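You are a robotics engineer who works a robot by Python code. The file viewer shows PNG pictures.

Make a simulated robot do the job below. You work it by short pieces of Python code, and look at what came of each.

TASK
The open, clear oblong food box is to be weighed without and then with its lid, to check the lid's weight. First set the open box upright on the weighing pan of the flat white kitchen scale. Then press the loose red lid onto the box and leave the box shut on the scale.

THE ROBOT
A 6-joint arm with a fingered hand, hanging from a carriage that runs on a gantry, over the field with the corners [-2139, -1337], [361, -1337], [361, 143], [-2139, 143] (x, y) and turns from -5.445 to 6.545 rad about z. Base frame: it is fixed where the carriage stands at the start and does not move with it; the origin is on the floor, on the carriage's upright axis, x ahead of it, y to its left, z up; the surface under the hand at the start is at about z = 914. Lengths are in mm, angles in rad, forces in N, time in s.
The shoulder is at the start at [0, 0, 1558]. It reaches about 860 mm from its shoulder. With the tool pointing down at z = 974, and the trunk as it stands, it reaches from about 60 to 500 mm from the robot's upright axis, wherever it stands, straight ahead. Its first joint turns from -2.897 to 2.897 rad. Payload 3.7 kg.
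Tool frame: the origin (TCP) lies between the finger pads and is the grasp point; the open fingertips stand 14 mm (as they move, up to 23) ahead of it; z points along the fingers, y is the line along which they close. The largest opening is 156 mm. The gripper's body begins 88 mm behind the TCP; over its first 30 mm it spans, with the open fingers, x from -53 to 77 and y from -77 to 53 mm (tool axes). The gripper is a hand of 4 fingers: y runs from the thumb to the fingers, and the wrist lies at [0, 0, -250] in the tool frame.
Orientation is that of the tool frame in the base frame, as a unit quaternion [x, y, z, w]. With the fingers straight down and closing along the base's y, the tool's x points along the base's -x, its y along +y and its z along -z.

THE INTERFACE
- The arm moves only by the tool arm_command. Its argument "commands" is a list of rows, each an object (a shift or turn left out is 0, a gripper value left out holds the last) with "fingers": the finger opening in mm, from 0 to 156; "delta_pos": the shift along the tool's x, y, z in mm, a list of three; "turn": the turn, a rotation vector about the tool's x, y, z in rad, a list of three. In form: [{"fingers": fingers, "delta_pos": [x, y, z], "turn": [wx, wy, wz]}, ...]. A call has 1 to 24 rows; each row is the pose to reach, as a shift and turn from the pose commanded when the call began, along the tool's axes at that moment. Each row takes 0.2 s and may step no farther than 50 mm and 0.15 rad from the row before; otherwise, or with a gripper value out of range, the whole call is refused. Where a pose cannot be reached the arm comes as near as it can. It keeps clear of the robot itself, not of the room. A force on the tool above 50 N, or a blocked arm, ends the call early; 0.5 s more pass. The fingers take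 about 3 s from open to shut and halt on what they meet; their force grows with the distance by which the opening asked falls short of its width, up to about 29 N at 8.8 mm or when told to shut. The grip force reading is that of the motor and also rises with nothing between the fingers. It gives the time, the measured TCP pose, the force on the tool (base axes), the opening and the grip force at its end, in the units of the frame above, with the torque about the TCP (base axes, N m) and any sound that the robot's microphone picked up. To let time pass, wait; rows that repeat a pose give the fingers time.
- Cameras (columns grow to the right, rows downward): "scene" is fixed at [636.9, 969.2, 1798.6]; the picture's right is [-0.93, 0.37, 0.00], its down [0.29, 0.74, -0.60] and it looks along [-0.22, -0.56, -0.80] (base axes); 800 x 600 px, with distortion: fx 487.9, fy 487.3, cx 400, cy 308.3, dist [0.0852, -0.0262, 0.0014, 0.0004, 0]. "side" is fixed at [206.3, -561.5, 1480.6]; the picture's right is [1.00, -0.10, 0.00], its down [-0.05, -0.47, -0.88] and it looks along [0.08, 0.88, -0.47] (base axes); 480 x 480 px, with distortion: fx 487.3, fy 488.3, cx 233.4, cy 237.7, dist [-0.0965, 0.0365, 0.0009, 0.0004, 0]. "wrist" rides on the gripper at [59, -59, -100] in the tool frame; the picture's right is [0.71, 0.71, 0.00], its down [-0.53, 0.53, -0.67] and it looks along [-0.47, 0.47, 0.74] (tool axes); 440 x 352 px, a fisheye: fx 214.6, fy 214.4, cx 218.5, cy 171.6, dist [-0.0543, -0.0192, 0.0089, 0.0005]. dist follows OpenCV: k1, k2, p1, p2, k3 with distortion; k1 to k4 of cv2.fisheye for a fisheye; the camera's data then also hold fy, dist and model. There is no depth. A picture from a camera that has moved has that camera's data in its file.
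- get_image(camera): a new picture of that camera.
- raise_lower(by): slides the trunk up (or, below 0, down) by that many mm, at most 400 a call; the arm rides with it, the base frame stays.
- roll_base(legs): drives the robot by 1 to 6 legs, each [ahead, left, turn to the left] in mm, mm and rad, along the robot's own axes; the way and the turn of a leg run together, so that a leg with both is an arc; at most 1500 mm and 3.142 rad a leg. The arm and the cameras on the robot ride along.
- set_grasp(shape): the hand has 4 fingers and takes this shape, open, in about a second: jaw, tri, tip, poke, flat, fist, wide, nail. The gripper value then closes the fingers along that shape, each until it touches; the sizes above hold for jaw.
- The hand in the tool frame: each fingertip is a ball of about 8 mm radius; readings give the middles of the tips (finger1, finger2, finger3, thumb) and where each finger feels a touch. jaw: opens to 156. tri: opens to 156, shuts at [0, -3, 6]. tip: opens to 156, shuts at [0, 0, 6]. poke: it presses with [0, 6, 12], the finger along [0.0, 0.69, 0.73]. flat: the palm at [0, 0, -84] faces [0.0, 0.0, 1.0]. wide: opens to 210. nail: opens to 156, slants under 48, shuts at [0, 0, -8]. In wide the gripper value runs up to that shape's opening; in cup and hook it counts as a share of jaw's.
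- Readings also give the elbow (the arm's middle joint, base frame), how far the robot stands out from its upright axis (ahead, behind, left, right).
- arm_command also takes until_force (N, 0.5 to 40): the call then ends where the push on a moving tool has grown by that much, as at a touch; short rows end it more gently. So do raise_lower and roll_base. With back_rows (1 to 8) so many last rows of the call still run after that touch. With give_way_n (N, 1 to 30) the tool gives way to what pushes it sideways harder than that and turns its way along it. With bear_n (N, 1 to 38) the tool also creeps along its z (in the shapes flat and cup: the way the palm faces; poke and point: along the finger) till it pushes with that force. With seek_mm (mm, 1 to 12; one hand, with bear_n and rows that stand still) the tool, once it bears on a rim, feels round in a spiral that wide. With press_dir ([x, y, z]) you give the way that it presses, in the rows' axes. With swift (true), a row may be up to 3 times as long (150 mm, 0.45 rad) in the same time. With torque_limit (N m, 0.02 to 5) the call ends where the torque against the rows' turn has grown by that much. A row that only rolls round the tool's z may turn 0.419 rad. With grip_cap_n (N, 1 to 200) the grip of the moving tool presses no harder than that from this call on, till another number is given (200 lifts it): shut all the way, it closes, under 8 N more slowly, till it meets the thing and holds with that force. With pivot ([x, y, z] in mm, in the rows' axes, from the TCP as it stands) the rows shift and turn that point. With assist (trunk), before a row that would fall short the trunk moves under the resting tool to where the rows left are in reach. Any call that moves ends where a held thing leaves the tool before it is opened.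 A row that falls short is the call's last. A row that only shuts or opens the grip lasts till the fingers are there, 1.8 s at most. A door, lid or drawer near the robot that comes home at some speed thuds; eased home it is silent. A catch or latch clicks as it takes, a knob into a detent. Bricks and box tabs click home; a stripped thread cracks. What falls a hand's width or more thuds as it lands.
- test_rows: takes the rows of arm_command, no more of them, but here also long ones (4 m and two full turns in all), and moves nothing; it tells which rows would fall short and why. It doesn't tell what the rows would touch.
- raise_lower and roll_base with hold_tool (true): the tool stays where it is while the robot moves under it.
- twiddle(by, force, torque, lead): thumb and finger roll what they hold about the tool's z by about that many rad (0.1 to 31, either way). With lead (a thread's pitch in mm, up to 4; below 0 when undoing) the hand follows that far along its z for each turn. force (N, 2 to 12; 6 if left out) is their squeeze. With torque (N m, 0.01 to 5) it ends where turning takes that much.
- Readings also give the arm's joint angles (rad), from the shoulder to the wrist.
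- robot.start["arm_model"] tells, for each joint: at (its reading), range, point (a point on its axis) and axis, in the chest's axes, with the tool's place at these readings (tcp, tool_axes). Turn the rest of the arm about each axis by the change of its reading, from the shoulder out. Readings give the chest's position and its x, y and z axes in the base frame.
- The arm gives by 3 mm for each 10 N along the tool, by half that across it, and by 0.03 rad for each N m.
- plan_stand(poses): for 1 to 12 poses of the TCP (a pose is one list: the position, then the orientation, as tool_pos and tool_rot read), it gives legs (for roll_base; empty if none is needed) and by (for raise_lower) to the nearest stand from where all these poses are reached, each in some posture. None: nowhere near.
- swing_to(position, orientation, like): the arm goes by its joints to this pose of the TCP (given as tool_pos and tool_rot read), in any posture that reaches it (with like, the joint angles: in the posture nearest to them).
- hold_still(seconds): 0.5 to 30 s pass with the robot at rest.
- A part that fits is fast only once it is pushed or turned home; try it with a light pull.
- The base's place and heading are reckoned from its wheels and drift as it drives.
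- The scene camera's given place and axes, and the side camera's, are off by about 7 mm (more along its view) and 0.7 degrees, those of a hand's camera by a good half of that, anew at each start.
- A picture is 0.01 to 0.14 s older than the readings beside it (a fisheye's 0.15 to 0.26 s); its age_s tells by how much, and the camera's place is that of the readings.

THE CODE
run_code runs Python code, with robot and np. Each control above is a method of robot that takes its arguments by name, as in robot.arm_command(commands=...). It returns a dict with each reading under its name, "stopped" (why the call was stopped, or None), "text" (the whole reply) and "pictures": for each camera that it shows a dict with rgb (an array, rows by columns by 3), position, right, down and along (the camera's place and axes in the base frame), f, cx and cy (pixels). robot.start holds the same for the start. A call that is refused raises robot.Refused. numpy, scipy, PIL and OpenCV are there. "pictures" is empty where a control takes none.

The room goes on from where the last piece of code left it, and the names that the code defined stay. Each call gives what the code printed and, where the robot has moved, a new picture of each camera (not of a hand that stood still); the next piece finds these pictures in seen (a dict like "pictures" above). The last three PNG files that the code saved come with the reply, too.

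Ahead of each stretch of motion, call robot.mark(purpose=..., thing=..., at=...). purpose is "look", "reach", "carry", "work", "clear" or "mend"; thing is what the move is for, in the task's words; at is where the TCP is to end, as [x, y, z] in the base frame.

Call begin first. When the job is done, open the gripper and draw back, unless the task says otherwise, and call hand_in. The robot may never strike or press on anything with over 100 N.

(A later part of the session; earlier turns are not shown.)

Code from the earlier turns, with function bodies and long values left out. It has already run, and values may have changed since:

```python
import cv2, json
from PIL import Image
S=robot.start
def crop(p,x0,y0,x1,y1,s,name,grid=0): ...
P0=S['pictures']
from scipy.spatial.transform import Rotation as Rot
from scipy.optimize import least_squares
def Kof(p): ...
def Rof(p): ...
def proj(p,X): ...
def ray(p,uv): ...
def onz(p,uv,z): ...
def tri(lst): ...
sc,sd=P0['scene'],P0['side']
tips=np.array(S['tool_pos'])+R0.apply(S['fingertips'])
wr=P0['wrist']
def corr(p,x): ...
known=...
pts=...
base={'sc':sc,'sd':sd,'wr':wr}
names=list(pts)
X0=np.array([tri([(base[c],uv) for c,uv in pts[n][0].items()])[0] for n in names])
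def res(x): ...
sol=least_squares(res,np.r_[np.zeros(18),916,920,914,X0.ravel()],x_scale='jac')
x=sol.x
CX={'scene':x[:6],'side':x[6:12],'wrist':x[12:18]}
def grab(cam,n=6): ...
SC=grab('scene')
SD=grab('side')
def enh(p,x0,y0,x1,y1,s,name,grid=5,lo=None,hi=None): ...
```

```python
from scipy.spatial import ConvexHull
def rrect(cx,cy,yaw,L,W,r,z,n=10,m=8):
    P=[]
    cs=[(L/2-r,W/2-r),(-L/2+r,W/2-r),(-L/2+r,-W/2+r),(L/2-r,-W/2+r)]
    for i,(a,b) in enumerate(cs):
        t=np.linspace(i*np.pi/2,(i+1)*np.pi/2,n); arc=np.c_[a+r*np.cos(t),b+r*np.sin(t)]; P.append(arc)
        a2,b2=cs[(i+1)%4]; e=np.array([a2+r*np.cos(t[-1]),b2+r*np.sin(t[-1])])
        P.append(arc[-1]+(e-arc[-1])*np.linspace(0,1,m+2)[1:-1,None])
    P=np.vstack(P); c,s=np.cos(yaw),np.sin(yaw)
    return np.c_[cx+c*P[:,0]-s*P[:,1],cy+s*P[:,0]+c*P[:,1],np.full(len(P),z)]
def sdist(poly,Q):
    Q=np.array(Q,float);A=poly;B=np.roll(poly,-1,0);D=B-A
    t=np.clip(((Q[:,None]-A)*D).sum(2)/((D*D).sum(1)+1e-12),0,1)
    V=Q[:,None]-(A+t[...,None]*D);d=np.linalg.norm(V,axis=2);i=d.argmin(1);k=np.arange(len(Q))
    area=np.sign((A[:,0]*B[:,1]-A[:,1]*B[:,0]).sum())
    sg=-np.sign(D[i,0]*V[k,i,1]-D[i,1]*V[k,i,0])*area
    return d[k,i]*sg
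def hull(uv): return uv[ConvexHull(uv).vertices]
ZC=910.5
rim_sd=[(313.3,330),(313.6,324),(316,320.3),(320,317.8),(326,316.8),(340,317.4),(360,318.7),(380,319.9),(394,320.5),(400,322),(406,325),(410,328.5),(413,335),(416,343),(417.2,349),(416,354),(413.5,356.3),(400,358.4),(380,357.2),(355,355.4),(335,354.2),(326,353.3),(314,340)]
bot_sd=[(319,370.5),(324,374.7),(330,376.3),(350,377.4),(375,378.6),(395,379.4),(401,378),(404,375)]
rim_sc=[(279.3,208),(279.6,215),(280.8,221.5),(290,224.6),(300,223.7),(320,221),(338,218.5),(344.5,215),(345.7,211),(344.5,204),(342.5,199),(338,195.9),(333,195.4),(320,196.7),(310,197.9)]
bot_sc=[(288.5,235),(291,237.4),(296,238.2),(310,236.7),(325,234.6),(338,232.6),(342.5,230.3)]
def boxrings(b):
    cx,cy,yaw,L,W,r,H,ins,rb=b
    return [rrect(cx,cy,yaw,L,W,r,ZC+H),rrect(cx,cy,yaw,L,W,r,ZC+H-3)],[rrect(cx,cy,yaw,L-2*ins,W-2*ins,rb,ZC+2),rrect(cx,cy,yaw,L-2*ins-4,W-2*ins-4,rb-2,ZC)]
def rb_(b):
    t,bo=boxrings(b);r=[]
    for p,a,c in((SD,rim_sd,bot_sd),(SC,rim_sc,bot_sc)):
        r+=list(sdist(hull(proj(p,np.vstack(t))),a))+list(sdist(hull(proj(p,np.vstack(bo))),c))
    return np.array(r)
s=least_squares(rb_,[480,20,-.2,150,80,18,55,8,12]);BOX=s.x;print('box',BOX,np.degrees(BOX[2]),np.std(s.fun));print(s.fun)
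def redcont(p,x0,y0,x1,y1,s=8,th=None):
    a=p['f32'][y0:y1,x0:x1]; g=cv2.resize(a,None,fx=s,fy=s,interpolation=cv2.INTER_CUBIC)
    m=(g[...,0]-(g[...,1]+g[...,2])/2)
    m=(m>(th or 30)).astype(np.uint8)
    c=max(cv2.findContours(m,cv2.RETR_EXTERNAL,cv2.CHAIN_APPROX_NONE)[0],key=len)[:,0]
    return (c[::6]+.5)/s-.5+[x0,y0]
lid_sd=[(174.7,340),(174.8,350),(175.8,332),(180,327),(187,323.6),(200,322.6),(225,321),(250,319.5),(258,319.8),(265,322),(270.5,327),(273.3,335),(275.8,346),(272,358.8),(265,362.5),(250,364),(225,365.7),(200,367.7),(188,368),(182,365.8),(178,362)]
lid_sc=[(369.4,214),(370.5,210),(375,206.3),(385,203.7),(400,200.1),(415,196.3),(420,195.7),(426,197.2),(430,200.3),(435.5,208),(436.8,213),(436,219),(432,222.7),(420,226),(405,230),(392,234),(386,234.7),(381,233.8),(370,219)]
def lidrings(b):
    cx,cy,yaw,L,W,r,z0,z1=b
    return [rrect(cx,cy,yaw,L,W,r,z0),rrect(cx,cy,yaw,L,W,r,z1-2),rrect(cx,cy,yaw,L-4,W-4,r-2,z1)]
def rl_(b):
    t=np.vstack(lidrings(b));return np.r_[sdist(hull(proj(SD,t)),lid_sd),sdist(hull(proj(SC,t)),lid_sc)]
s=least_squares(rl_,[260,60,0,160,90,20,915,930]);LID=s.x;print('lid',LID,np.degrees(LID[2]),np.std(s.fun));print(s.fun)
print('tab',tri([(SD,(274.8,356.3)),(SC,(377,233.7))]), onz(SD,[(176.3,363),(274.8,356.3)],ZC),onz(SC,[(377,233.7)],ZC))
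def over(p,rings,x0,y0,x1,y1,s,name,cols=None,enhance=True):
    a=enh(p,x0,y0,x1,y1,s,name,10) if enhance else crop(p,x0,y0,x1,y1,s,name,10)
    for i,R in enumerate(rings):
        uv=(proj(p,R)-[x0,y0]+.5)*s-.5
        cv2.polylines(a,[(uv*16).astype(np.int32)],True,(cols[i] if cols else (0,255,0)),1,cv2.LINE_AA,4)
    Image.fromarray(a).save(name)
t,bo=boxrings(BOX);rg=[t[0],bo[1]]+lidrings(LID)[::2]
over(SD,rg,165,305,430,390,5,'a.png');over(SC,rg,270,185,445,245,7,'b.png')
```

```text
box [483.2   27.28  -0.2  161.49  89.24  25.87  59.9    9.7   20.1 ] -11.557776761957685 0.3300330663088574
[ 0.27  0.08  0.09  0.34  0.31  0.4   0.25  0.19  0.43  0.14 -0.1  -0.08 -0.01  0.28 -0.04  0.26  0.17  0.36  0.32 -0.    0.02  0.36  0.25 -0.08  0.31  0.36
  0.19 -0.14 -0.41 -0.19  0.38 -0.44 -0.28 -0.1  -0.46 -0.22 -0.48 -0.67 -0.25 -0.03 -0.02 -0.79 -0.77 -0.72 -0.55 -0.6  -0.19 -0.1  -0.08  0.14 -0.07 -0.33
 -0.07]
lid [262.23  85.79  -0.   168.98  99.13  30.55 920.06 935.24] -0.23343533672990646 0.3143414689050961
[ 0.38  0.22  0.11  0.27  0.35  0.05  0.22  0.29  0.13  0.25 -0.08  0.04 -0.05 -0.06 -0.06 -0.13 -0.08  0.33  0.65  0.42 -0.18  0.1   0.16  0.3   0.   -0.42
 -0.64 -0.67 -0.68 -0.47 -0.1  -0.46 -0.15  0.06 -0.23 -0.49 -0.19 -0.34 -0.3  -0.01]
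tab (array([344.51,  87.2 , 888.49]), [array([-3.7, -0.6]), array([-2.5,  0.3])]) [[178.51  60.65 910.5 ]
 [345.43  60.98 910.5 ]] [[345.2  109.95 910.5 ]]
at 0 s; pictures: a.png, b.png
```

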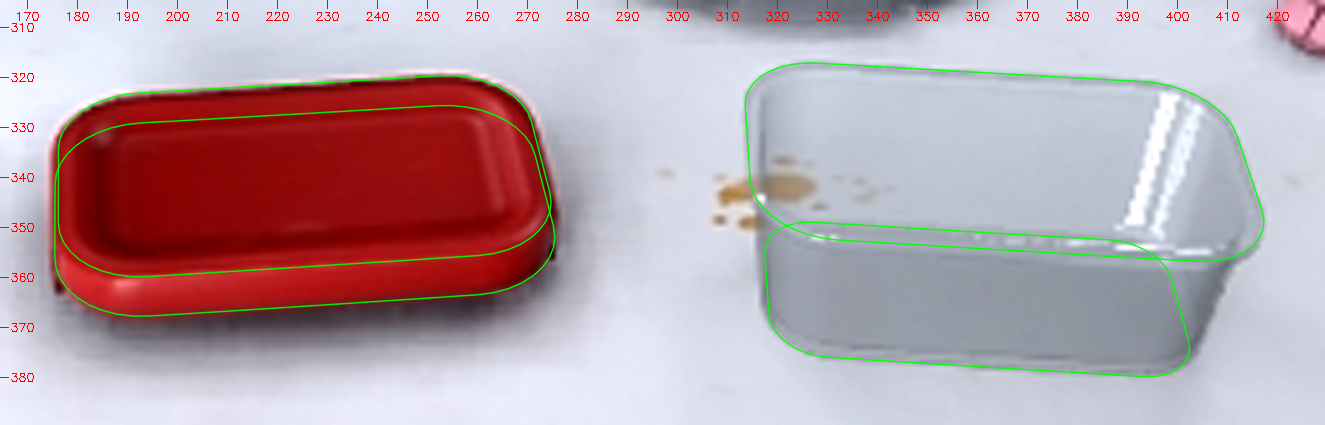

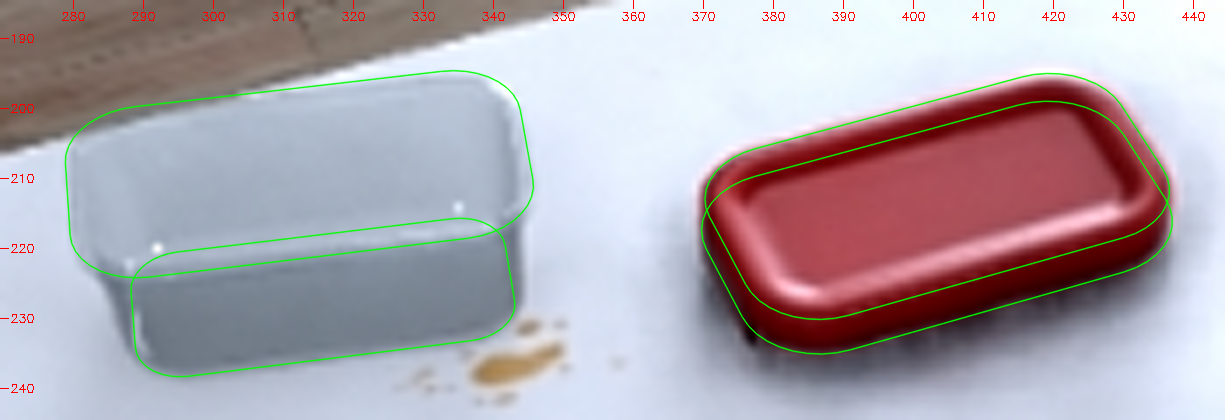

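```python
sca=[(352,457),(355,450),(370,443.6),(400,431.6),(424,422.3),(431,422.3),(437,427),(450,452.5),(470,492),(485,524),(486,533),(482,541),(460,551.5),(430,565.6),(405,577),(398,577.7),(390,572),(380,543.5),(365,498)]
def rs_(b): return sdist(proj(SC,rrect(*b,927.5)),sca)
s=least_squares(rs_,[512,738,0,170,225,18]);SCL=s.x;print('scale',SCL,np.degrees(SCL[2]),np.std(s.fun))
print('display',onz(SC,[(417,543.5),(450,528.5),(456.5,543),(423,559)],927.5))
print('logo',onz(SC,[(395.5,444.5)],927.5))
print('bowl',tri([(SC,(367.5,367.5)),(SD,(310,208.5))]))
print('jar',tri([(SC,(307,558)),(SD,(349.5,148.5))]))
over(SD,[rrect(*SCL,927.5)],240,165,340,220,10,'a.png')
enh(SC,340,410,500,590,6,'b.png',10,lo=170,hi=255)
qd=[0,1,0,0]
for y in (690,700,710,720,735):
    for z in (975,1040):
        try:
            r=robot.plan_stand(poses=[[510,y,z]+qd]);print(y,z,r['text'])
        except Exception as e: print(y,z,e)
```

```text
scale [509.97 741.28   0.   169.9  219.26  20.53] 0.11801628517762702 0.3383057013066225
display [[539.82 814.98 927.5 ]
 [480.8  815.03 927.5 ]
 [480.47 838.06 927.5 ]
 [539.76 838.6  927.5 ]]
logo [[511.39 651.13 927.5 ]]
bowl (array([510.91, 506.6 , 974.15]), [array([ 0.2, -0. ]), array([0.1, 0. ])])
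jar (array([ 698.77,  791.94, 1031.82]), [array([ 0.8, -0.1]), array([ 0.4, -0. ])])
690 975 legs: [[360.7, 139.9, 0.0]]
by: -300.0
690 1040 legs: [[360.7, 139.9, 0.0]]
by: -200.0
700 975 legs: None
by: None
700 1040 legs: None
by: None
710 975 legs: None
by: None
710 1040 legs: None
by: None
720 975 legs: None
by: None
720 1040 legs: None
by: None
735 975 legs: None
by: None
735 1040 legs: None
by: None
at 0 s; pictures: scene, wrist, side, a.png, b.png
```

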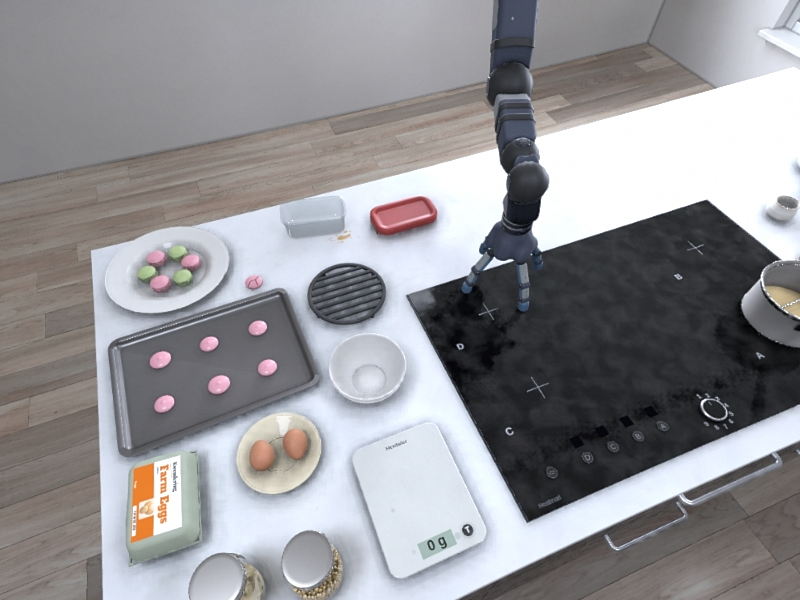

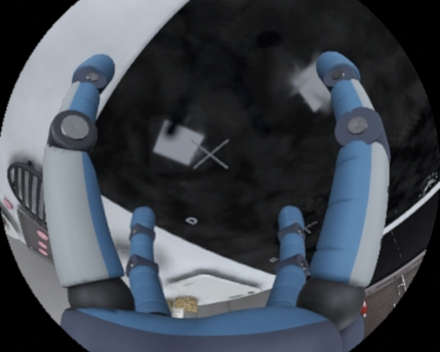

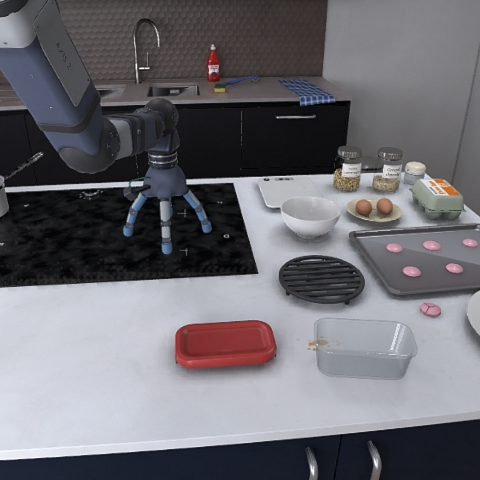

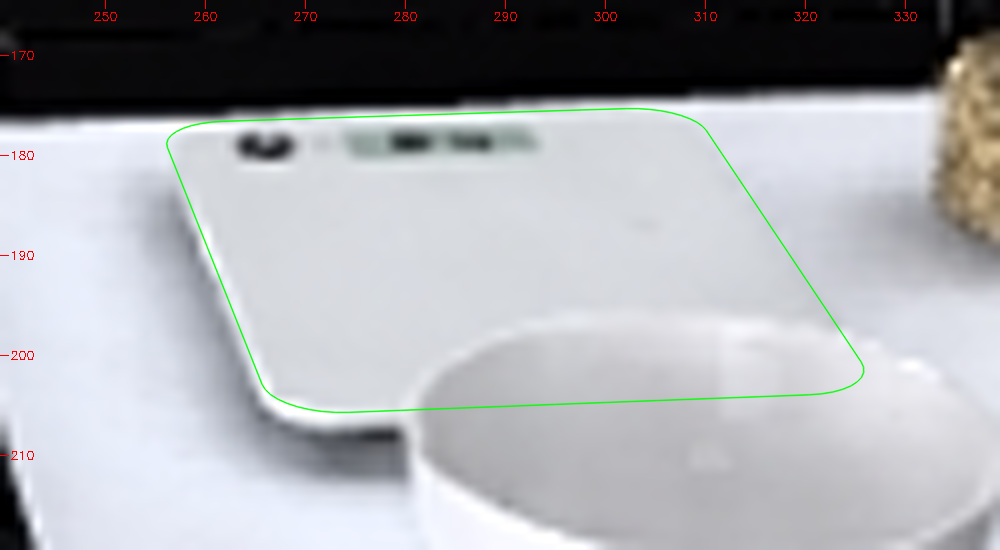

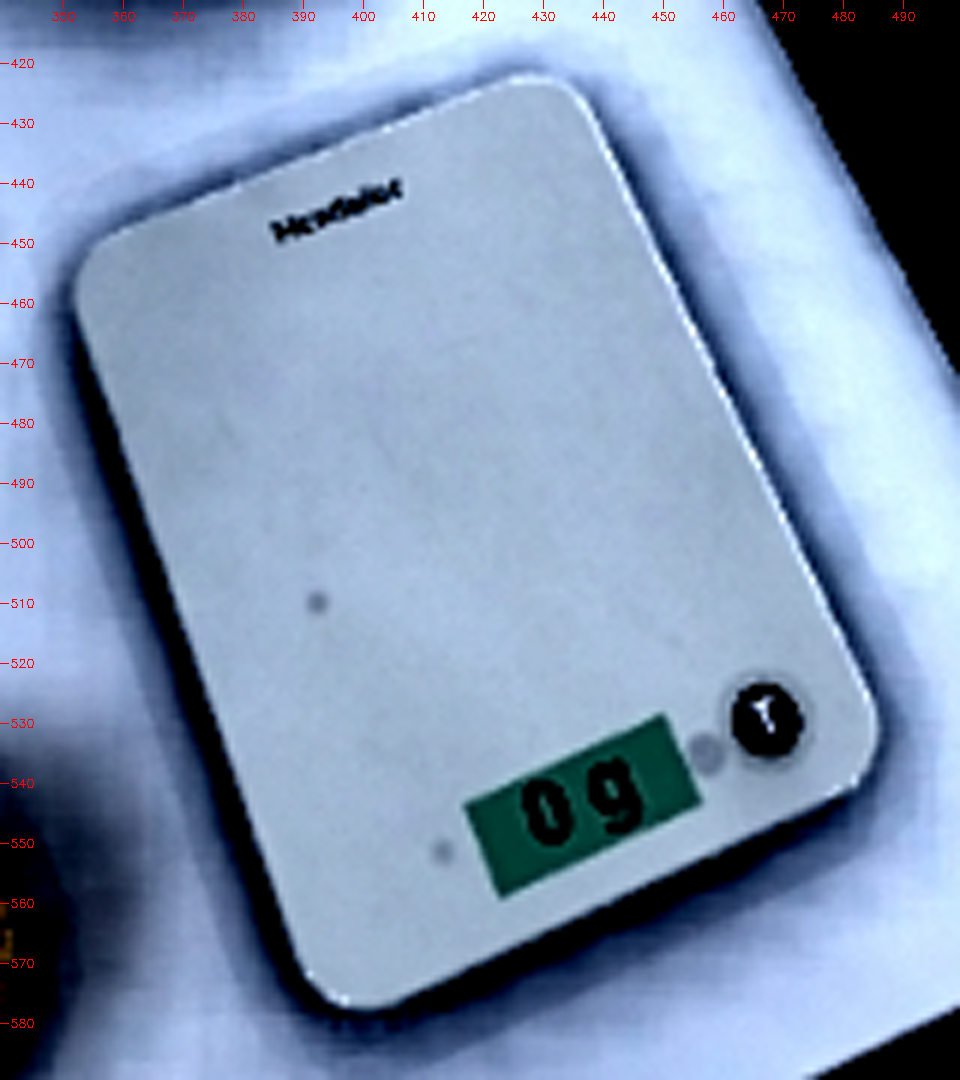

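```python
AM=S['arm_model']
def fk(q,full=False):
    R=np.eye(3);t=np.zeros(3);pts=[]
    for i in range(7):
        a=np.array(AM['axis'][i]);p=np.array(AM['point'][i]);pts.append(R@p+t)
        if np.linalg.norm(a)<.5: continue
        Ri=Rot.from_rotvec(a/np.linalg.norm(a)*(q[i]-AM['at'][i])).as_matrix()
        t=R@(p-Ri@p)+t;R=R@Ri
    T=R@np.array(AM['tcp'])+t;Rt=R@np.array(AM['tool_axes']).T
    return (T,Rt,np.array(pts)) if full else (T,Rt)
LO=np.array([r[0] for r in AM['range']]);HI=np.array([r[1] for r in AM['range']]);act=[0,1,3,4,5,6]
def ik(P,Rt,q0):
    def f(v):
        q=np.zeros(7);q[act]=v;T,R=fk(q);return np.r_[T-P,300*Rot.from_matrix(R@Rt.T).as_rotvec()]
    s=least_squares(f,np.clip(np.array(q0)[act],LO[act]+1e-4,HI[act]-1e-4),bounds=(LO[act],HI[act]));q=np.zeros(7);q[act]=s.x;return q,np.linalg.norm(s.fun)
def Rdown(yaw): return (Rot.from_euler('z',yaw)*Rot.from_quat([0,1,0,0]))
cur=dict(S)
def rowto(P,R,f=None,ref=None):
    P0_,R0_=ref if ref else (np.array(cur['tool_pos']),Rot.from_quat(cur['tool_rot']))
    d={'delta_pos':[float(v) for v in R0_.inv().apply(np.array(P)-P0_)],'turn':[float(v) for v in (R0_.inv()*R).as_rotvec()]}
    if f is not None:d['fingers']=float(f)
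    return d
u=np.array([150,567.]);u/=np.linalg.norm(u)
for dz in (-420,-380,-340,-300,-260):
    for d in (570,580,590,600):
        P=np.r_[u*d,1558+dz]
        q,e=ik(P-[0,0,1558],Rdown(0).as_matrix(),S['joint angles'])
        r=robot.test_rows(commands=[rowto(P,Rdown(0))])
        print(dz,d,q,round(e,1),r['text'][:230].replace('\n',' | '))
```

```text
-420 570 [-1.31  0.99  0.    0.67  0.   -1.66 -0.26] 0.0 every row is in reach | fingertips at the last pose, as now bent (base frame): [[60.0, 552.0, 1132.0], [146.0, 638.0, 1132.0], [232.0, 552.0, 1132.0], [146.0, 466.0, 1132.0]]
-420 580 [-1.31  1.07  0.    0.49 -0.   -1.56 -0.26] 0.0 every row is in reach | fingertips at the last pose, as now bent (base frame): [[62.0, 562.0, 1132.0], [148.0, 648.0, 1132.0], [234.0, 562.0, 1132.0], [148.0, 476.0, 1132.0]]
-420 590 [-1.31  1.19  0.    0.23 -0.   -1.41 -0.26] 3.8 would fall short: row 1 (row 1: the arm is stretched; short by 10.0 mm and 0.0 rad; the last pose is in reach with the trunk moved by -50.0 mm; with assist the robot looks for a place from which the rows are in reach) | fingertips a
-420 600 [-1.31  1.19  0.    0.23  0.   -1.4  -0.26] 11.3 would fall short: row 1 (row 1: the arm is stretched; short by 29.0 mm and 0.0 rad; the last pose is in reach with the trunk moved by -100.0 mm; with assist the robot looks for a place from which the rows are in reach) | fingertips 
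-380 570 [-1.31  0.99  0.    0.81  0.   -1.8  -0.26] 0.0 every row is in reach | fingertips at the last pose, as now bent (base frame): [[60.0, 552.0, 1172.0], [146.0, 638.0, 1172.0], [232.0, 552.0, 1172.0], [146.0, 466.0, 1172.0]]
-380 580 [-1.31  1.05  0.    0.68  0.   -1.73 -0.26] 0.0 every row is in reach | fingertips at the last pose, as now bent (base frame): [[62.0, 562.0, 1172.0], [148.0, 648.0, 1172.0], [234.0, 562.0, 1172.0], [148.0, 476.0, 1172.0]]
-380 590 [-1.31  1.14  0.    0.49  0.   -1.63 -0.26] 0.0 every row is in reach | fingertips at the last pose, as now bent (base frame): [[65.0, 571.0, 1172.0], [151.0, 657.0, 1172.0], [237.0, 571.0, 1172.0], [151.0, 485.0, 1172.0]]
-380 600 [-1.31  1.25  0.    0.23  0.   -1.48 -0.26] 3.7 would fall short: row 1 (row 1: the arm is stretched; short by 9.0 mm and 0.0 rad; the last pose is in reach with the trunk moved by -50.0 mm; with assist the robot looks for a place from which the rows are in reach) | fingertips at
-340 570 [-1.31  1.02  0.    0.89  0.   -1.92 -0.26] 0.0 every row is in reach | fingertips at the last pose, as now bent (base frame): [[60.0, 552.0, 1212.0], [146.0, 638.0, 1212.0], [232.0, 552.0, 1212.0], [146.0, 466.0, 1212.0]]
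-340 580 [-1.31  1.08  0.    0.78  0.   -1.86 -0.26] 0.0 every row is in reach | fingertips at the last pose, as now bent (base frame): [[62.0, 562.0, 1212.0], [148.0, 648.0, 1212.0], [234.0, 562.0, 1212.0], [148.0, 476.0, 1212.0]]
-340 590 [-1.31  1.14  0.    0.64  0.   -1.78 -0.26] 0.0 every row is in reach | fingertips at the last pose, as now bent (base frame): [[65.0, 571.0, 1212.0], [151.0, 657.0, 1212.0], [237.0, 571.0, 1212.0], [151.0, 485.0, 1212.0]]
-340 600 [-1.31  1.24  0.    0.41  0.   -1.65 -0.26] 0.0 every row is in reach | fingertips at the last pose, as now bent (base frame): [[67.0, 581.0, 1212.0], [153.0, 667.0, 1212.0], [239.0, 581.0, 1212.0], [153.0, 495.0, 1212.0]]
-300 570 [-1.31  1.08  0.    0.93  0.   -2.01 -0.26] 0.9 every row is in reach | fingertips at the last pose, as now bent (base frame): [[60.0, 552.0, 1252.0], [146.0, 638.0, 1252.0], [232.0, 552.0, 1252.0], [146.0, 466.0, 1252.0]]
-300 580 [-1.31  1.12  0.    0.84  0.   -1.95 -0.26] 0.0 every row is in reach | fingertips at the last pose, as now bent (base frame): [[62.0, 562.0, 1252.0], [148.0, 648.0, 1252.0], [234.0, 562.0, 1252.0], [148.0, 476.0, 1252.0]]
-300 590 [-1.31  1.17  0.    0.71  0.   -1.89 -0.26] 0.0 every row is in reach | fingertips at the last pose, as now bent (base frame): [[65.0, 571.0, 1252.0], [151.0, 657.0, 1252.0], [237.0, 571.0, 1252.0], [151.0, 485.0, 1252.0]]
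-300 600 [-1.31  1.25  0.    0.54  0.   -1.79 -0.26] 0.0 every row is in reach | fingertips at the last pose, as now bent (base frame): [[67.0, 581.0, 1252.0], [153.0, 667.0, 1252.0], [239.0, 581.0, 1252.0], [153.0, 495.0, 1252.0]]
-260 570 [-1.31  1.2   0.    0.79  0.   -2.01 -0.26] 13.4 would fall short: row 1 (row 1: joint 5 at its end (1 is at the shoulder); short by 140.0 mm and 0.0 rad; another posture of the arm reaches the last pose; with assist the robot looks for a place from which the rows are in reach) | 
-260 580 [-1.31  1.2   0.    0.8   0.   -2.01 -0.26] 4.2 would fall short: row 1 (row 1: joint 5 at its end (1 is at the shoulder); short by 120.0 mm and 0.0 rad; another posture of the arm reaches the last pose; with assist the robot looks for a place from which the rows are in reach) | 
-260 590 [-1.31  1.23  0.    0.74  0.   -1.97 -0.26] 0.0 every row is in reach | fingertips at the last pose, as now bent (base frame): [[65.0, 571.0, 1292.0], [151.0, 657.0, 1292.0], [237.0, 571.0, 1292.0], [151.0, 485.0, 1292.0]]
-260 600 [-1.31  1.3   0.    0.58  0.   -1.88 -0.26] 0.0 every row is in reach | fingertips at the last pose, as now bent (base frame): [[67.0, 581.0, 1292.0], [153.0, 667.0, 1292.0], [239.0, 581.0, 1292.0], [153.0, 495.0, 1292.0]]
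at 0 s; pictures: scene, wrist, side
```

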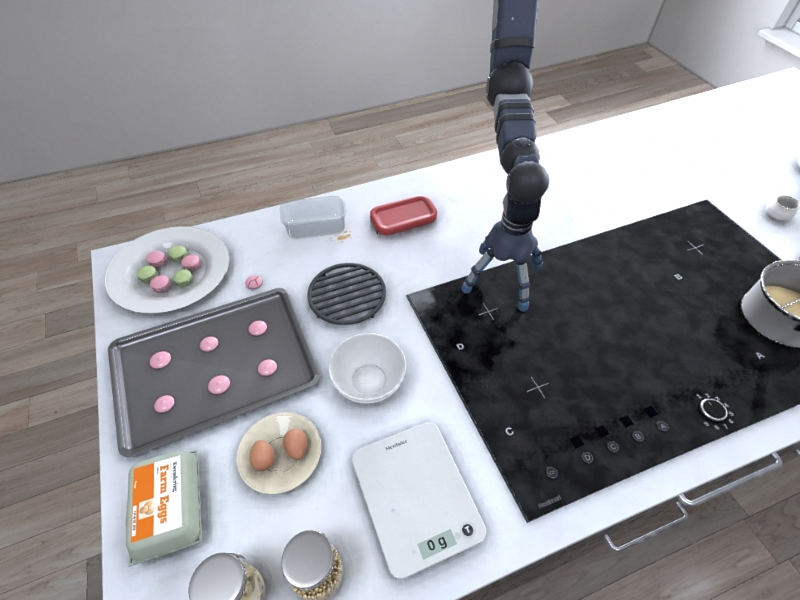

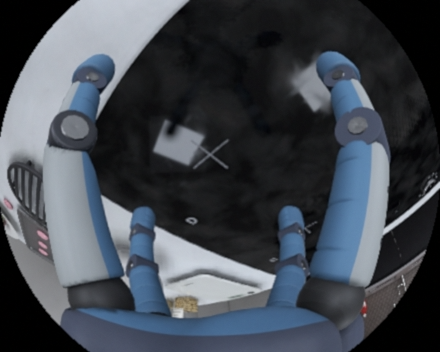

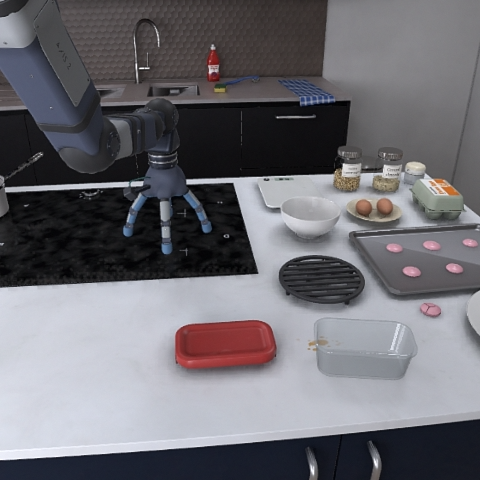

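```python
def tr(poses,n=400):
    r=robot.test_rows(commands=[rowto(P,R) for P,R in poses]);print(r['text'][:n].replace('\n',' | '))
by=BOX[2]
print('box');tr([((483,27,1040),Rdown(by)),((483,27,965),Rdown(by))])
print('neg radius')
for z in (933,900,879):
    tr([((60,120,z+100),Rdown(0)),((35,25,z+100),Rdown(0)),((10,5.8,z+100),Rdown(0)),((-20,-11.5,z+80),Rdown(0)),((-99,-57,z+50),Rdown(0)),((-99,-57,z),Rdown(0))])
    for zz in (z,z+50):
        print(ik(np.array([-99,-57,zz-1558.]),Rdown(0).as_matrix(),[-.52,-1,0,2,0,-.6,-1]))
print('pos radius')
for z in (933,980,1030):
    q,e=ik(np.array([0,114,z-1558.]),Rdown(0).as_matrix(),[-1.57,-.5,0,2,0,-1,0]);print(z,q,e)
print(robot.plan_stand(poses=[[510,690,975,0,1,0,0],[-100,143,975,0,1,0,0]])['text'])
print(robot.plan_stand(poses=[[-450,0,975,0,1,0,0],[450,30,975,0,1,0,0]])['text'])
```

```text
box
every row is in reach | fingertips at the last pose, as now bent (base frame): [[399.0, 45.0, 959.0], [500.0, 112.0, 959.0], [567.0, 11.0, 959.0], [466.0, -56.0, 959.0]]
neg radius
would fall short: row 5 (row 5: joint 2 at its end (1 is at the shoulder); short by 44.0 mm and 0.0 rad; another posture of the arm reaches the last pose; with assist the robot looks for a place from which the rows are in reach) | fingertips at the last pose, as now bent (base frame): [[-185.0, -56.0, 927.0], [-99.0, 30.0, 927.0], [-13.0, -56.0, 927.0], [-99.0, -142.0, 927.0]]
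(array([-0.52, -1.14,  0.  ,  2.  , -0.  , -0.86, -1.05]), np.float64(2.8839232443643946e-10))
(array([-0.52, -1.15,  0.  ,  2.18, -0.  , -1.07, -1.05]), np.float64(24.712608393815145))
would fall short: row 5 (row 5: joint 2 at its end (1 is at the shoulder); short by 7.0 mm and 0.0 rad; another posture of the arm reaches the last pose; with assist the robot looks for a place from which the rows are in reach) | fingertips at the last pose, as now bent (base frame): [[-185.0, -56.0, 894.0], [-99.0, 30.0, 894.0], [-13.0, -56.0, 894.0], [-99.0, -142.0, 894.0]]
(array([-0.52, -1.06,  0.  ,  1.85, -0.  , -0.79, -1.05]), np.float64(2.7926861118198316e-10))
(array([-0.52, -1.15,  0.  ,  2.06, -0.  , -0.92, -1.05]), np.float64(5.980411884003277))
every row is in reach | fingertips at the last pose, as now bent (base frame): [[-185.0, -56.0, 873.0], [-99.0, 30.0, 873.0], [-13.0, -56.0, 873.0], [-99.0, -142.0, 873.0]]
(array([-0.52, -1.01,  0.  ,  1.76, -0.  , -0.75, -1.05]), np.float64(4.845787464659733e-13))
(array([-0.52, -1.13,  0.  ,  1.98, -0.  , -0.85, -1.05]), np.float64(2.754075484604813e-13))
pos radius
933 [-1.57 -0.54  0.    2.   -0.   -1.45 -0.  ] 1.7211879439467524e-11
980 [-1.57 -0.57  0.    2.19  0.   -1.62 -0.  ] 4.322654430557128e-12
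1030 [-1.57 -0.57  0.    2.37  0.   -1.81 -0.  ] 4.3308089287677164e-13
legs: None
by: None
legs: [[0.0, 0.0, 0.524]]
by: -100.0
at 0 s; pictures: scene, wrist, side
```

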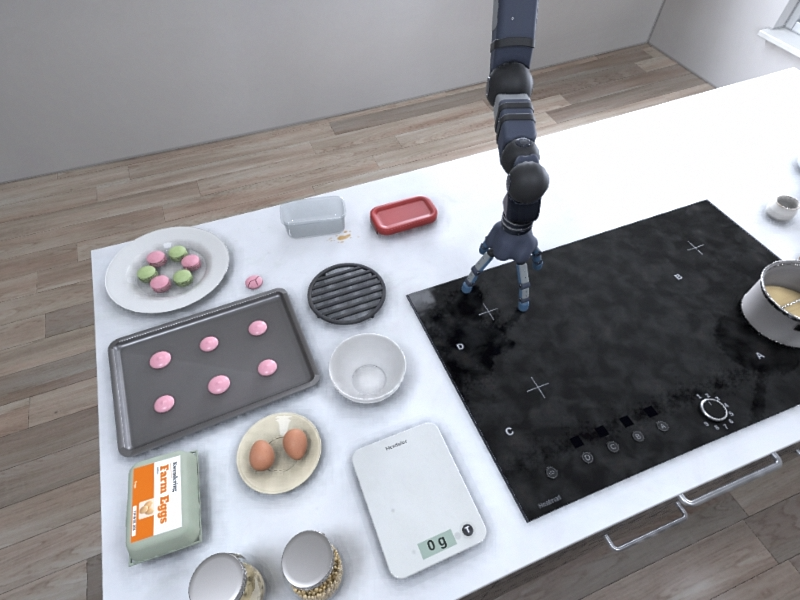

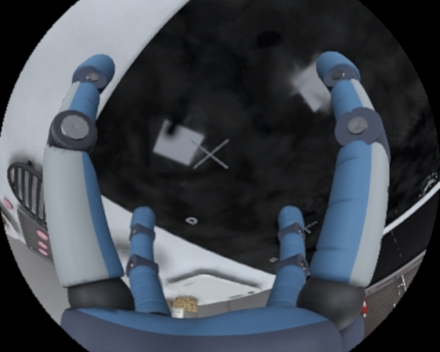

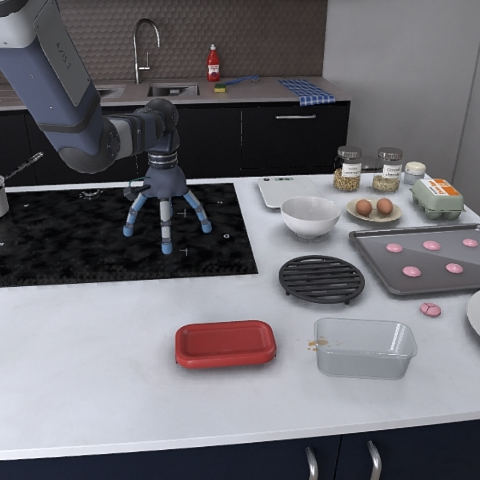

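```python
from scipy.interpolate import CubicSpline, PchipInterpolator
def upd(r,show=True):
    for k,v in r.items():
        if k not in('pictures','text'):cur[k]=v
    if show: print(r['text'])
    return r
def yaw_now():
    m=(Rot.from_quat(cur['tool_rot'])*Rot.from_quat([0,1,0,0]).inv()).as_rotvec();return m[2]
def mkpath(wps,yaw1,n=None,f=None,step=42,yspan=(0,1),fspan=(0,1)):
    W=np.vstack([cur['tool_pos']]+[np.array(w,float) for w in wps]);y0=yaw_now()
    d=np.r_[0,np.cumsum(np.linalg.norm(np.diff(W,axis=0),axis=1))]
    ip=PchipInterpolator(d/d[-1],W);uu=np.linspace(0,1,400);C=ip(uu);s=np.r_[0,np.cumsum(np.linalg.norm(np.diff(C,axis=0),axis=1))]
    if n is None:n=int(max(3,np.ceil(s[-1]*1.3/step),np.ceil(abs(yaw1-y0)*1.5/(yspan[1]-yspan[0])/.13)))
    t=np.linspace(0,1,400);v=np.sin(np.clip(np.minimum(t,1-t)/.28,0,1)*np.pi/2)+.03;prof=np.r_[0,np.cumsum((v[1:]+v[:-1])/2)];prof/=prof[-1]
    out=[]
    for k in range(1,n+1):
        a=np.interp(k/n,t,prof);P=ip(np.interp(a*s[-1],s,uu))
        b=np.clip((a-yspan[0])/(yspan[1]-yspan[0]),0,1)
        ff=None
        if f is not None: ff=f[0]+(f[1]-f[0])*np.clip((k/n-fspan[0])/(fspan[1]-fspan[0]),0,1)
        out.append((P,y0+(yaw1-y0)*b,ff))
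    return out
def rows_of(path): return [rowto(P,Rdown(y),f) for P,y,f in path]
def go(path,test=True,**kw):
    rows=rows_of(path)
    if test:
        t=robot.test_rows(commands=rows)['text']
        if not t.startswith('every row'): print('NOT RUN',t);return None
    return upd(robot.arm_command(commands=rows,**kw))
robot.mark(purpose='reach',thing='open clear food box',at=[483,27,967])
upd(robot.set_grasp(shape='wide'))
r=go(mkpath([(330,210,1035),(483.2,27.3,1025)],BOX[2],f=(210,200)))
```

```text
time: 0.9
tool_pos: [161.7, 407.3, 988.6]
tool_rot: [0.0, 1.0, 0.0, 0.0]
wrist_force: [-0.6, 0.3, -0.7]
wrist_torque: [-0.01, -0.02, 0.02]
opening: 207.4
grasp_force: 0.1
shape: wide
fingertips: [[112.7, 0.8, -11.4], [-0.5, 113.5, -11.0], [-113.3, -0.1, -10.6], [-0.4, -111.4, -13.3]]
joint angles: [-1.192, 0.426, 0.0, 1.182, -0.014, -1.607, -0.365]
elbow: [65.7, 159.0, 1264.0]
trunk travel left (down, up): [-625.0, 54.0]
robot x, y, heading: [-1.9, -3.4, -0.001]
stands out: [292.0, 94.0, 533.0, 94.0]
chest position: [0.6, 0.6, 1558.0]
chest axes: [[1.0, 0.0, 0.0], [0.0, 1.0, 0.0], [0.0, 0.0, 1.0]]
time: 4.5
tool_pos: [482.5, 26.2, 1026.1]
tool_rot: [0.1, 0.995, -0.001, -0.003]
wrist_force: [0.4, 0.3, 0.0]
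wrist_torque: [0.01, -0.01, 0.02]
opening: 199.8
grasp_force: 0.1
shape: wide
fingertips: [[108.9, 0.0, -8.1], [-0.4, 108.2, -7.5], [-108.7, 0.5, -8.1], [-0.5, -107.4, -9.2]]
joint angles: [-0.058, 0.586, 0.0, 1.044, 0.005, -1.637, -1.319]
elbow: [217.2, 10.9, 1295.9]
joints allow a turn about the tool's z of: [4.363, -1.745]
trunk travel left (down, up): [-625.0, 54.0]
robot x, y, heading: [-1.9, -3.4, -0.001]
stands out: [601.0, 94.0, 144.0, 94.0]
chest position: [0.6, 0.6, 1558.0]
chest axes: [[1.0, 0.0, 0.0], [0.0, 1.0, -0.0001], [0.0, 0.0001, 1.0]]
at 4 s; pictures: scene, wrist, side
```

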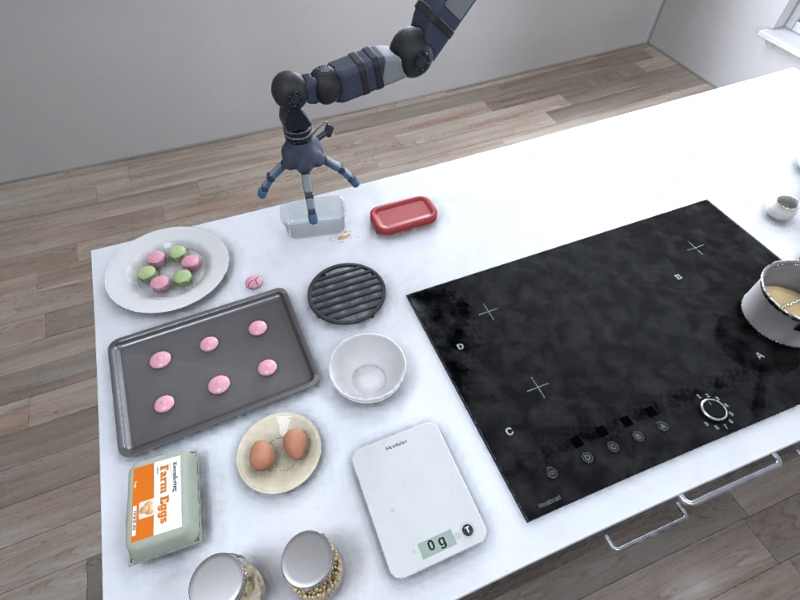

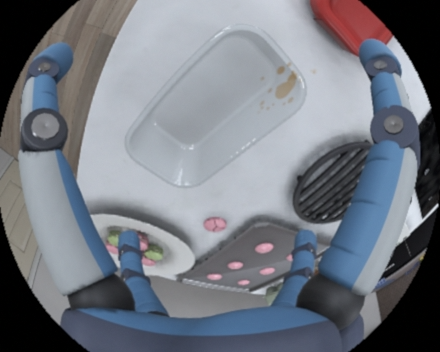

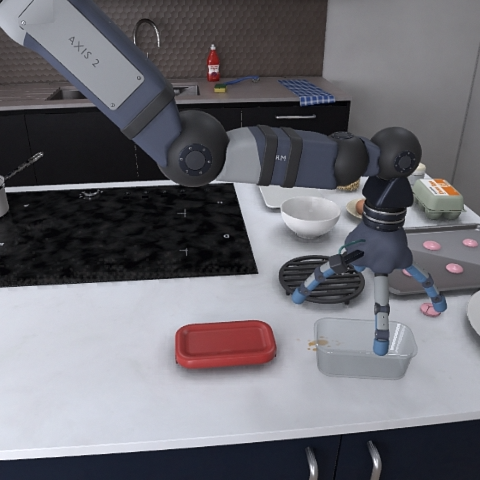

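```python
W1=grab('wrist');SC1=grab('scene');SD1=grab('side');ST1=dict(cur)
print(W1['position'],seen['wrist']['position'])
t,bo=boxrings(BOX)
over(W1,[t[0],bo[1]]+lidrings(LID)[::2],110,0,410,240,4,'a.png',enhance=False)
enh(W1,115,15,325,200,6,'b.png',10)
tp=np.array(cur['tool_pos'])+Rot.from_quat(cur['tool_rot']).apply(cur['fingertips'])
print(proj(SC1,tp),proj(SD1,tp),proj(W1,tp))
A=crop(SC1,250,160,370,235,6,'x.png',10);B=crop(SD1,280,270,460,365,4,'x.png',10)
Image.fromarray(np.vstack([A,B])).save('c.png')
```

```text
[ 416.31  -15.91 1121.65] [ 414.6  -19.6 1126.9]
[[354.05 182.6 ]
 [312.22 219.4 ]
 [261.75 193.64]
 [304.71 159.83]] [[299.25 299.94]
 [360.72 268.01]
 [439.82 308.14]
 [381.39 349.97]] [[372.63  54.97]
 [303.26 236.87]
 [129.71 237.89]
 [ 58.68  60.41]]
at 4 s; pictures: b.png, x.png, c.png
```

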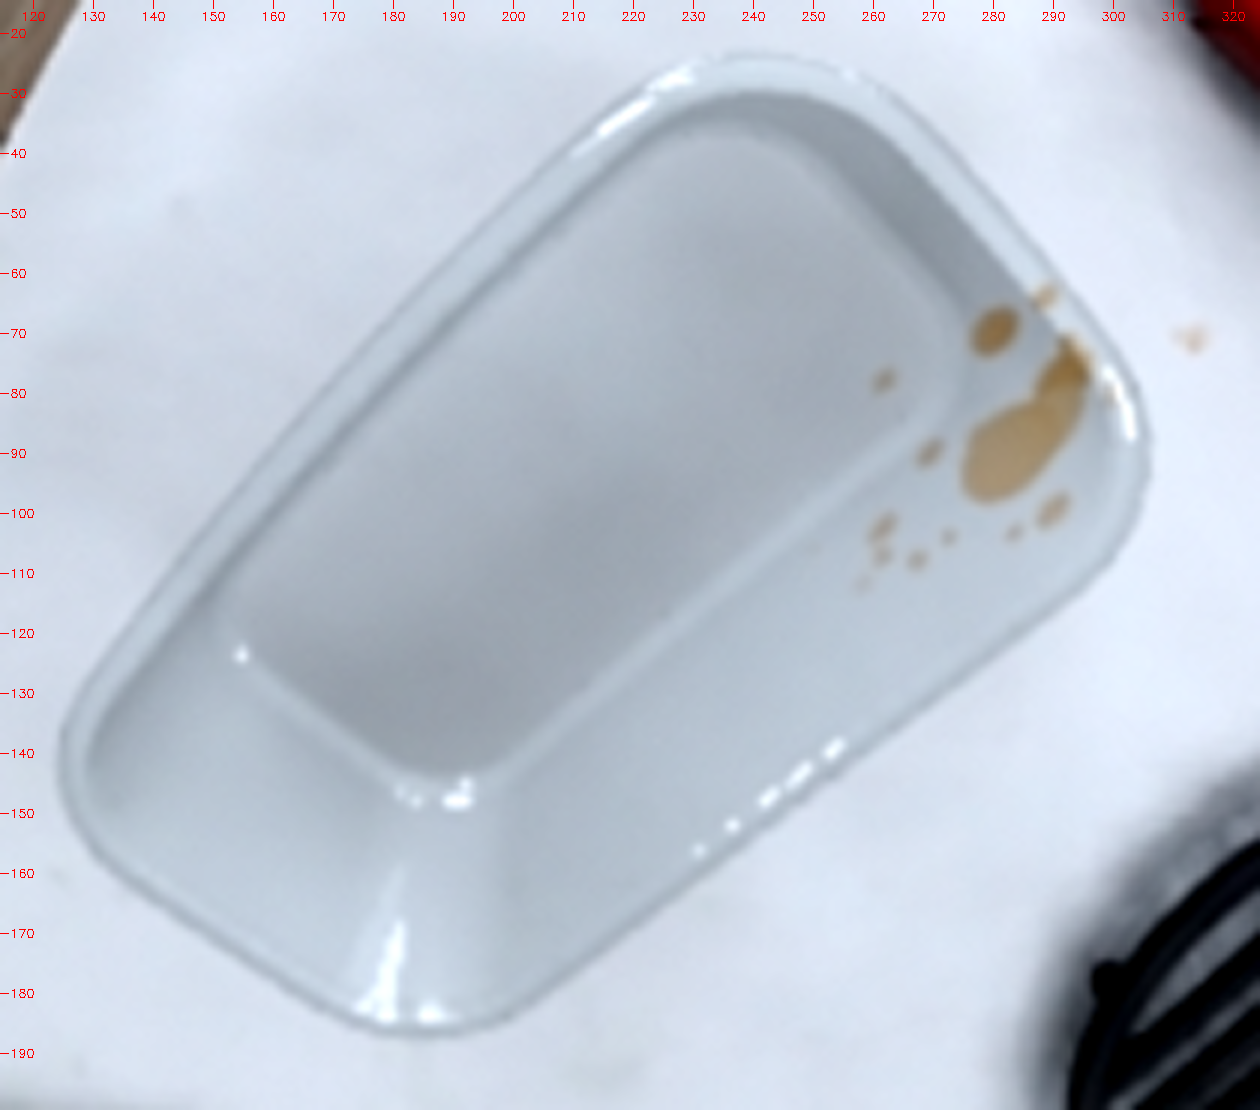

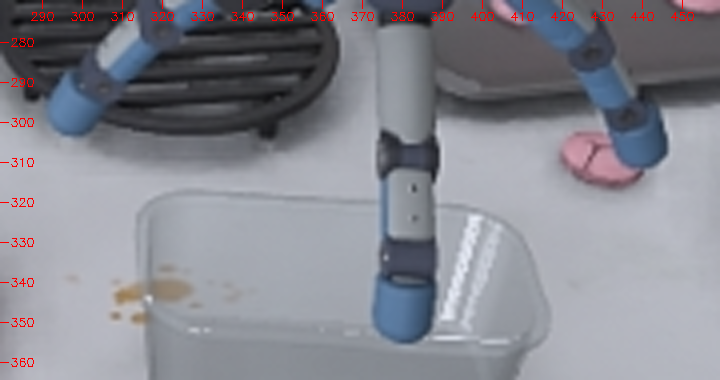

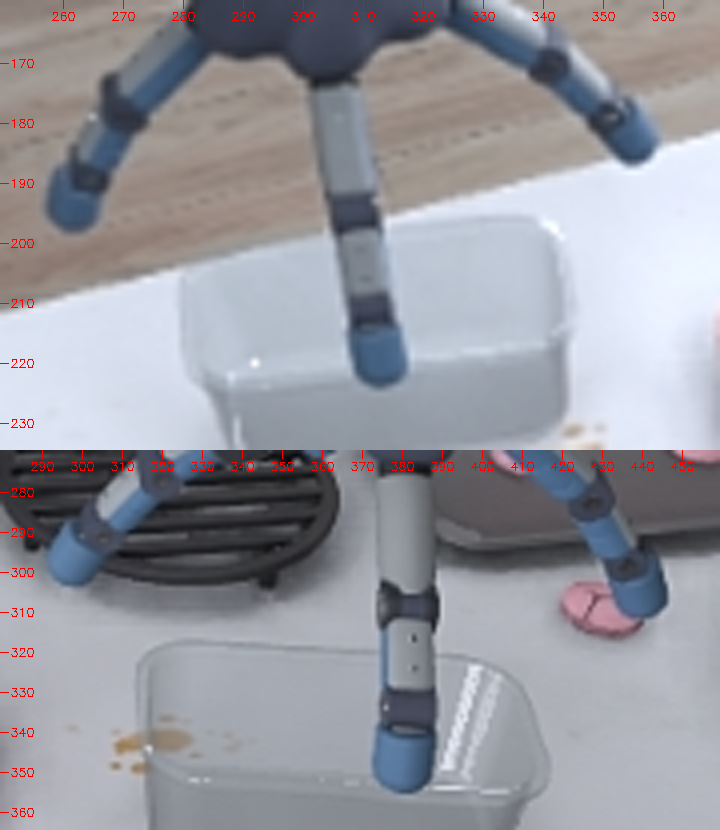

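```python
from scipy.ndimage import map_coordinates, gaussian_filter
def rawcam(p,cam):
    # undo corr
    x=CX[cam];q=dict(p);R=Rot.from_rotvec(x[3:6]).as_matrix().T@Rof(p);q['right'],q['down'],q['along']=R;q['position']=p['position']-R.T@x[:3];return q
base['w1']=rawcam(W1,'wrist')
rim_w1=np.array([(124,141),(125,135),(130,126.5),(150,101.5),(175,72),(200,46.5),(222,28),(232,24),(240,23.3),(250,24.3),(260,27.7),(270,36),(285,53.5),(298,70),(305,83),(306.3,92),(304.5,101),(299,110),(280,124.5),(250,146.5),(220,170),(202,183.5),(193,186.7),(184,187.7),(175,186),(160,178),(140,165),(129,156.5),(125,149)])
def edges(img,poly,rng=3,sign=1,step=1,minq=2):
    poly=np.array(poly);T=np.roll(poly,-1,0)-np.roll(poly,1,0);N=np.c_[T[:,1],-T[:,0]];N/=np.linalg.norm(N,axis=1)[:,None]+1e-9
    if np.mean(((poly-poly.mean(0))*N).sum(1))<0:N=-N
    ts=np.arange(-rng,rng+.01,.1);out=[]
    for p,n in zip(poly[::step],N[::step]):
        tt=np.array([-n[1],n[0]]);pr=0
        for o in(-1,0,1):
            xy=p+o*tt+ts[:,None]*n;pr=pr+map_coordinates(img,[xy[:,1],xy[:,0]],order=3,mode='nearest')/3
        g=np.gradient(pr,ts)*sign;i=g.argmax()
        if 0<i<len(ts)-1 and g[i]>minq:out.append(p+ts[i]*n)
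    return np.array(out)
def fitring(p,pts,x0,z,fixed=None):
    f=lambda b:sdist(proj(p,rrect(*b,z)),pts)
    s=least_squares(f,x0,loss='soft_l1',f_scale=.4);return s.x,s.fun
b,e=fitring(W1,rim_w1,BOX[:6],ZC+BOX[6]-1);print(b,np.degrees(b[2]),e.std())
E1=edges(W1['f32'].mean(2),proj(W1,rrect(*b,ZC+BOX[6]-1,n=6,m=10)),2)
b,e=fitring(W1,E1,b,ZC+BOX[6]-1);print(len(E1),b,np.degrees(b[2]),e.std())
tips1=tp
known+= [('sc',tp[0],(355,182.7),.7),('sc',tp[1],(312.6,219.4),.7),('sc',tp[2],(261.7,194),.7),('sd',tp[0],(297.7,297.7),.8),('sd',tp[2],(439.7,305.7),.8),('sd',tp[3],(380.3,348),.8)]
crop(W1,180,200,320,300,8,'a.png',10);crop(W1,0,20,440,270,3,'b.png',10)
```

```text
[486.55  21.16  -0.2  161.26  89.93  25.63] -11.643666110452703 0.2859547356790582
64 [486.53  21.06  -0.2  162.27  90.35  26.73] -11.614396974006155 0.1348229777772475
at 4 s; pictures: a.png, b.png
```

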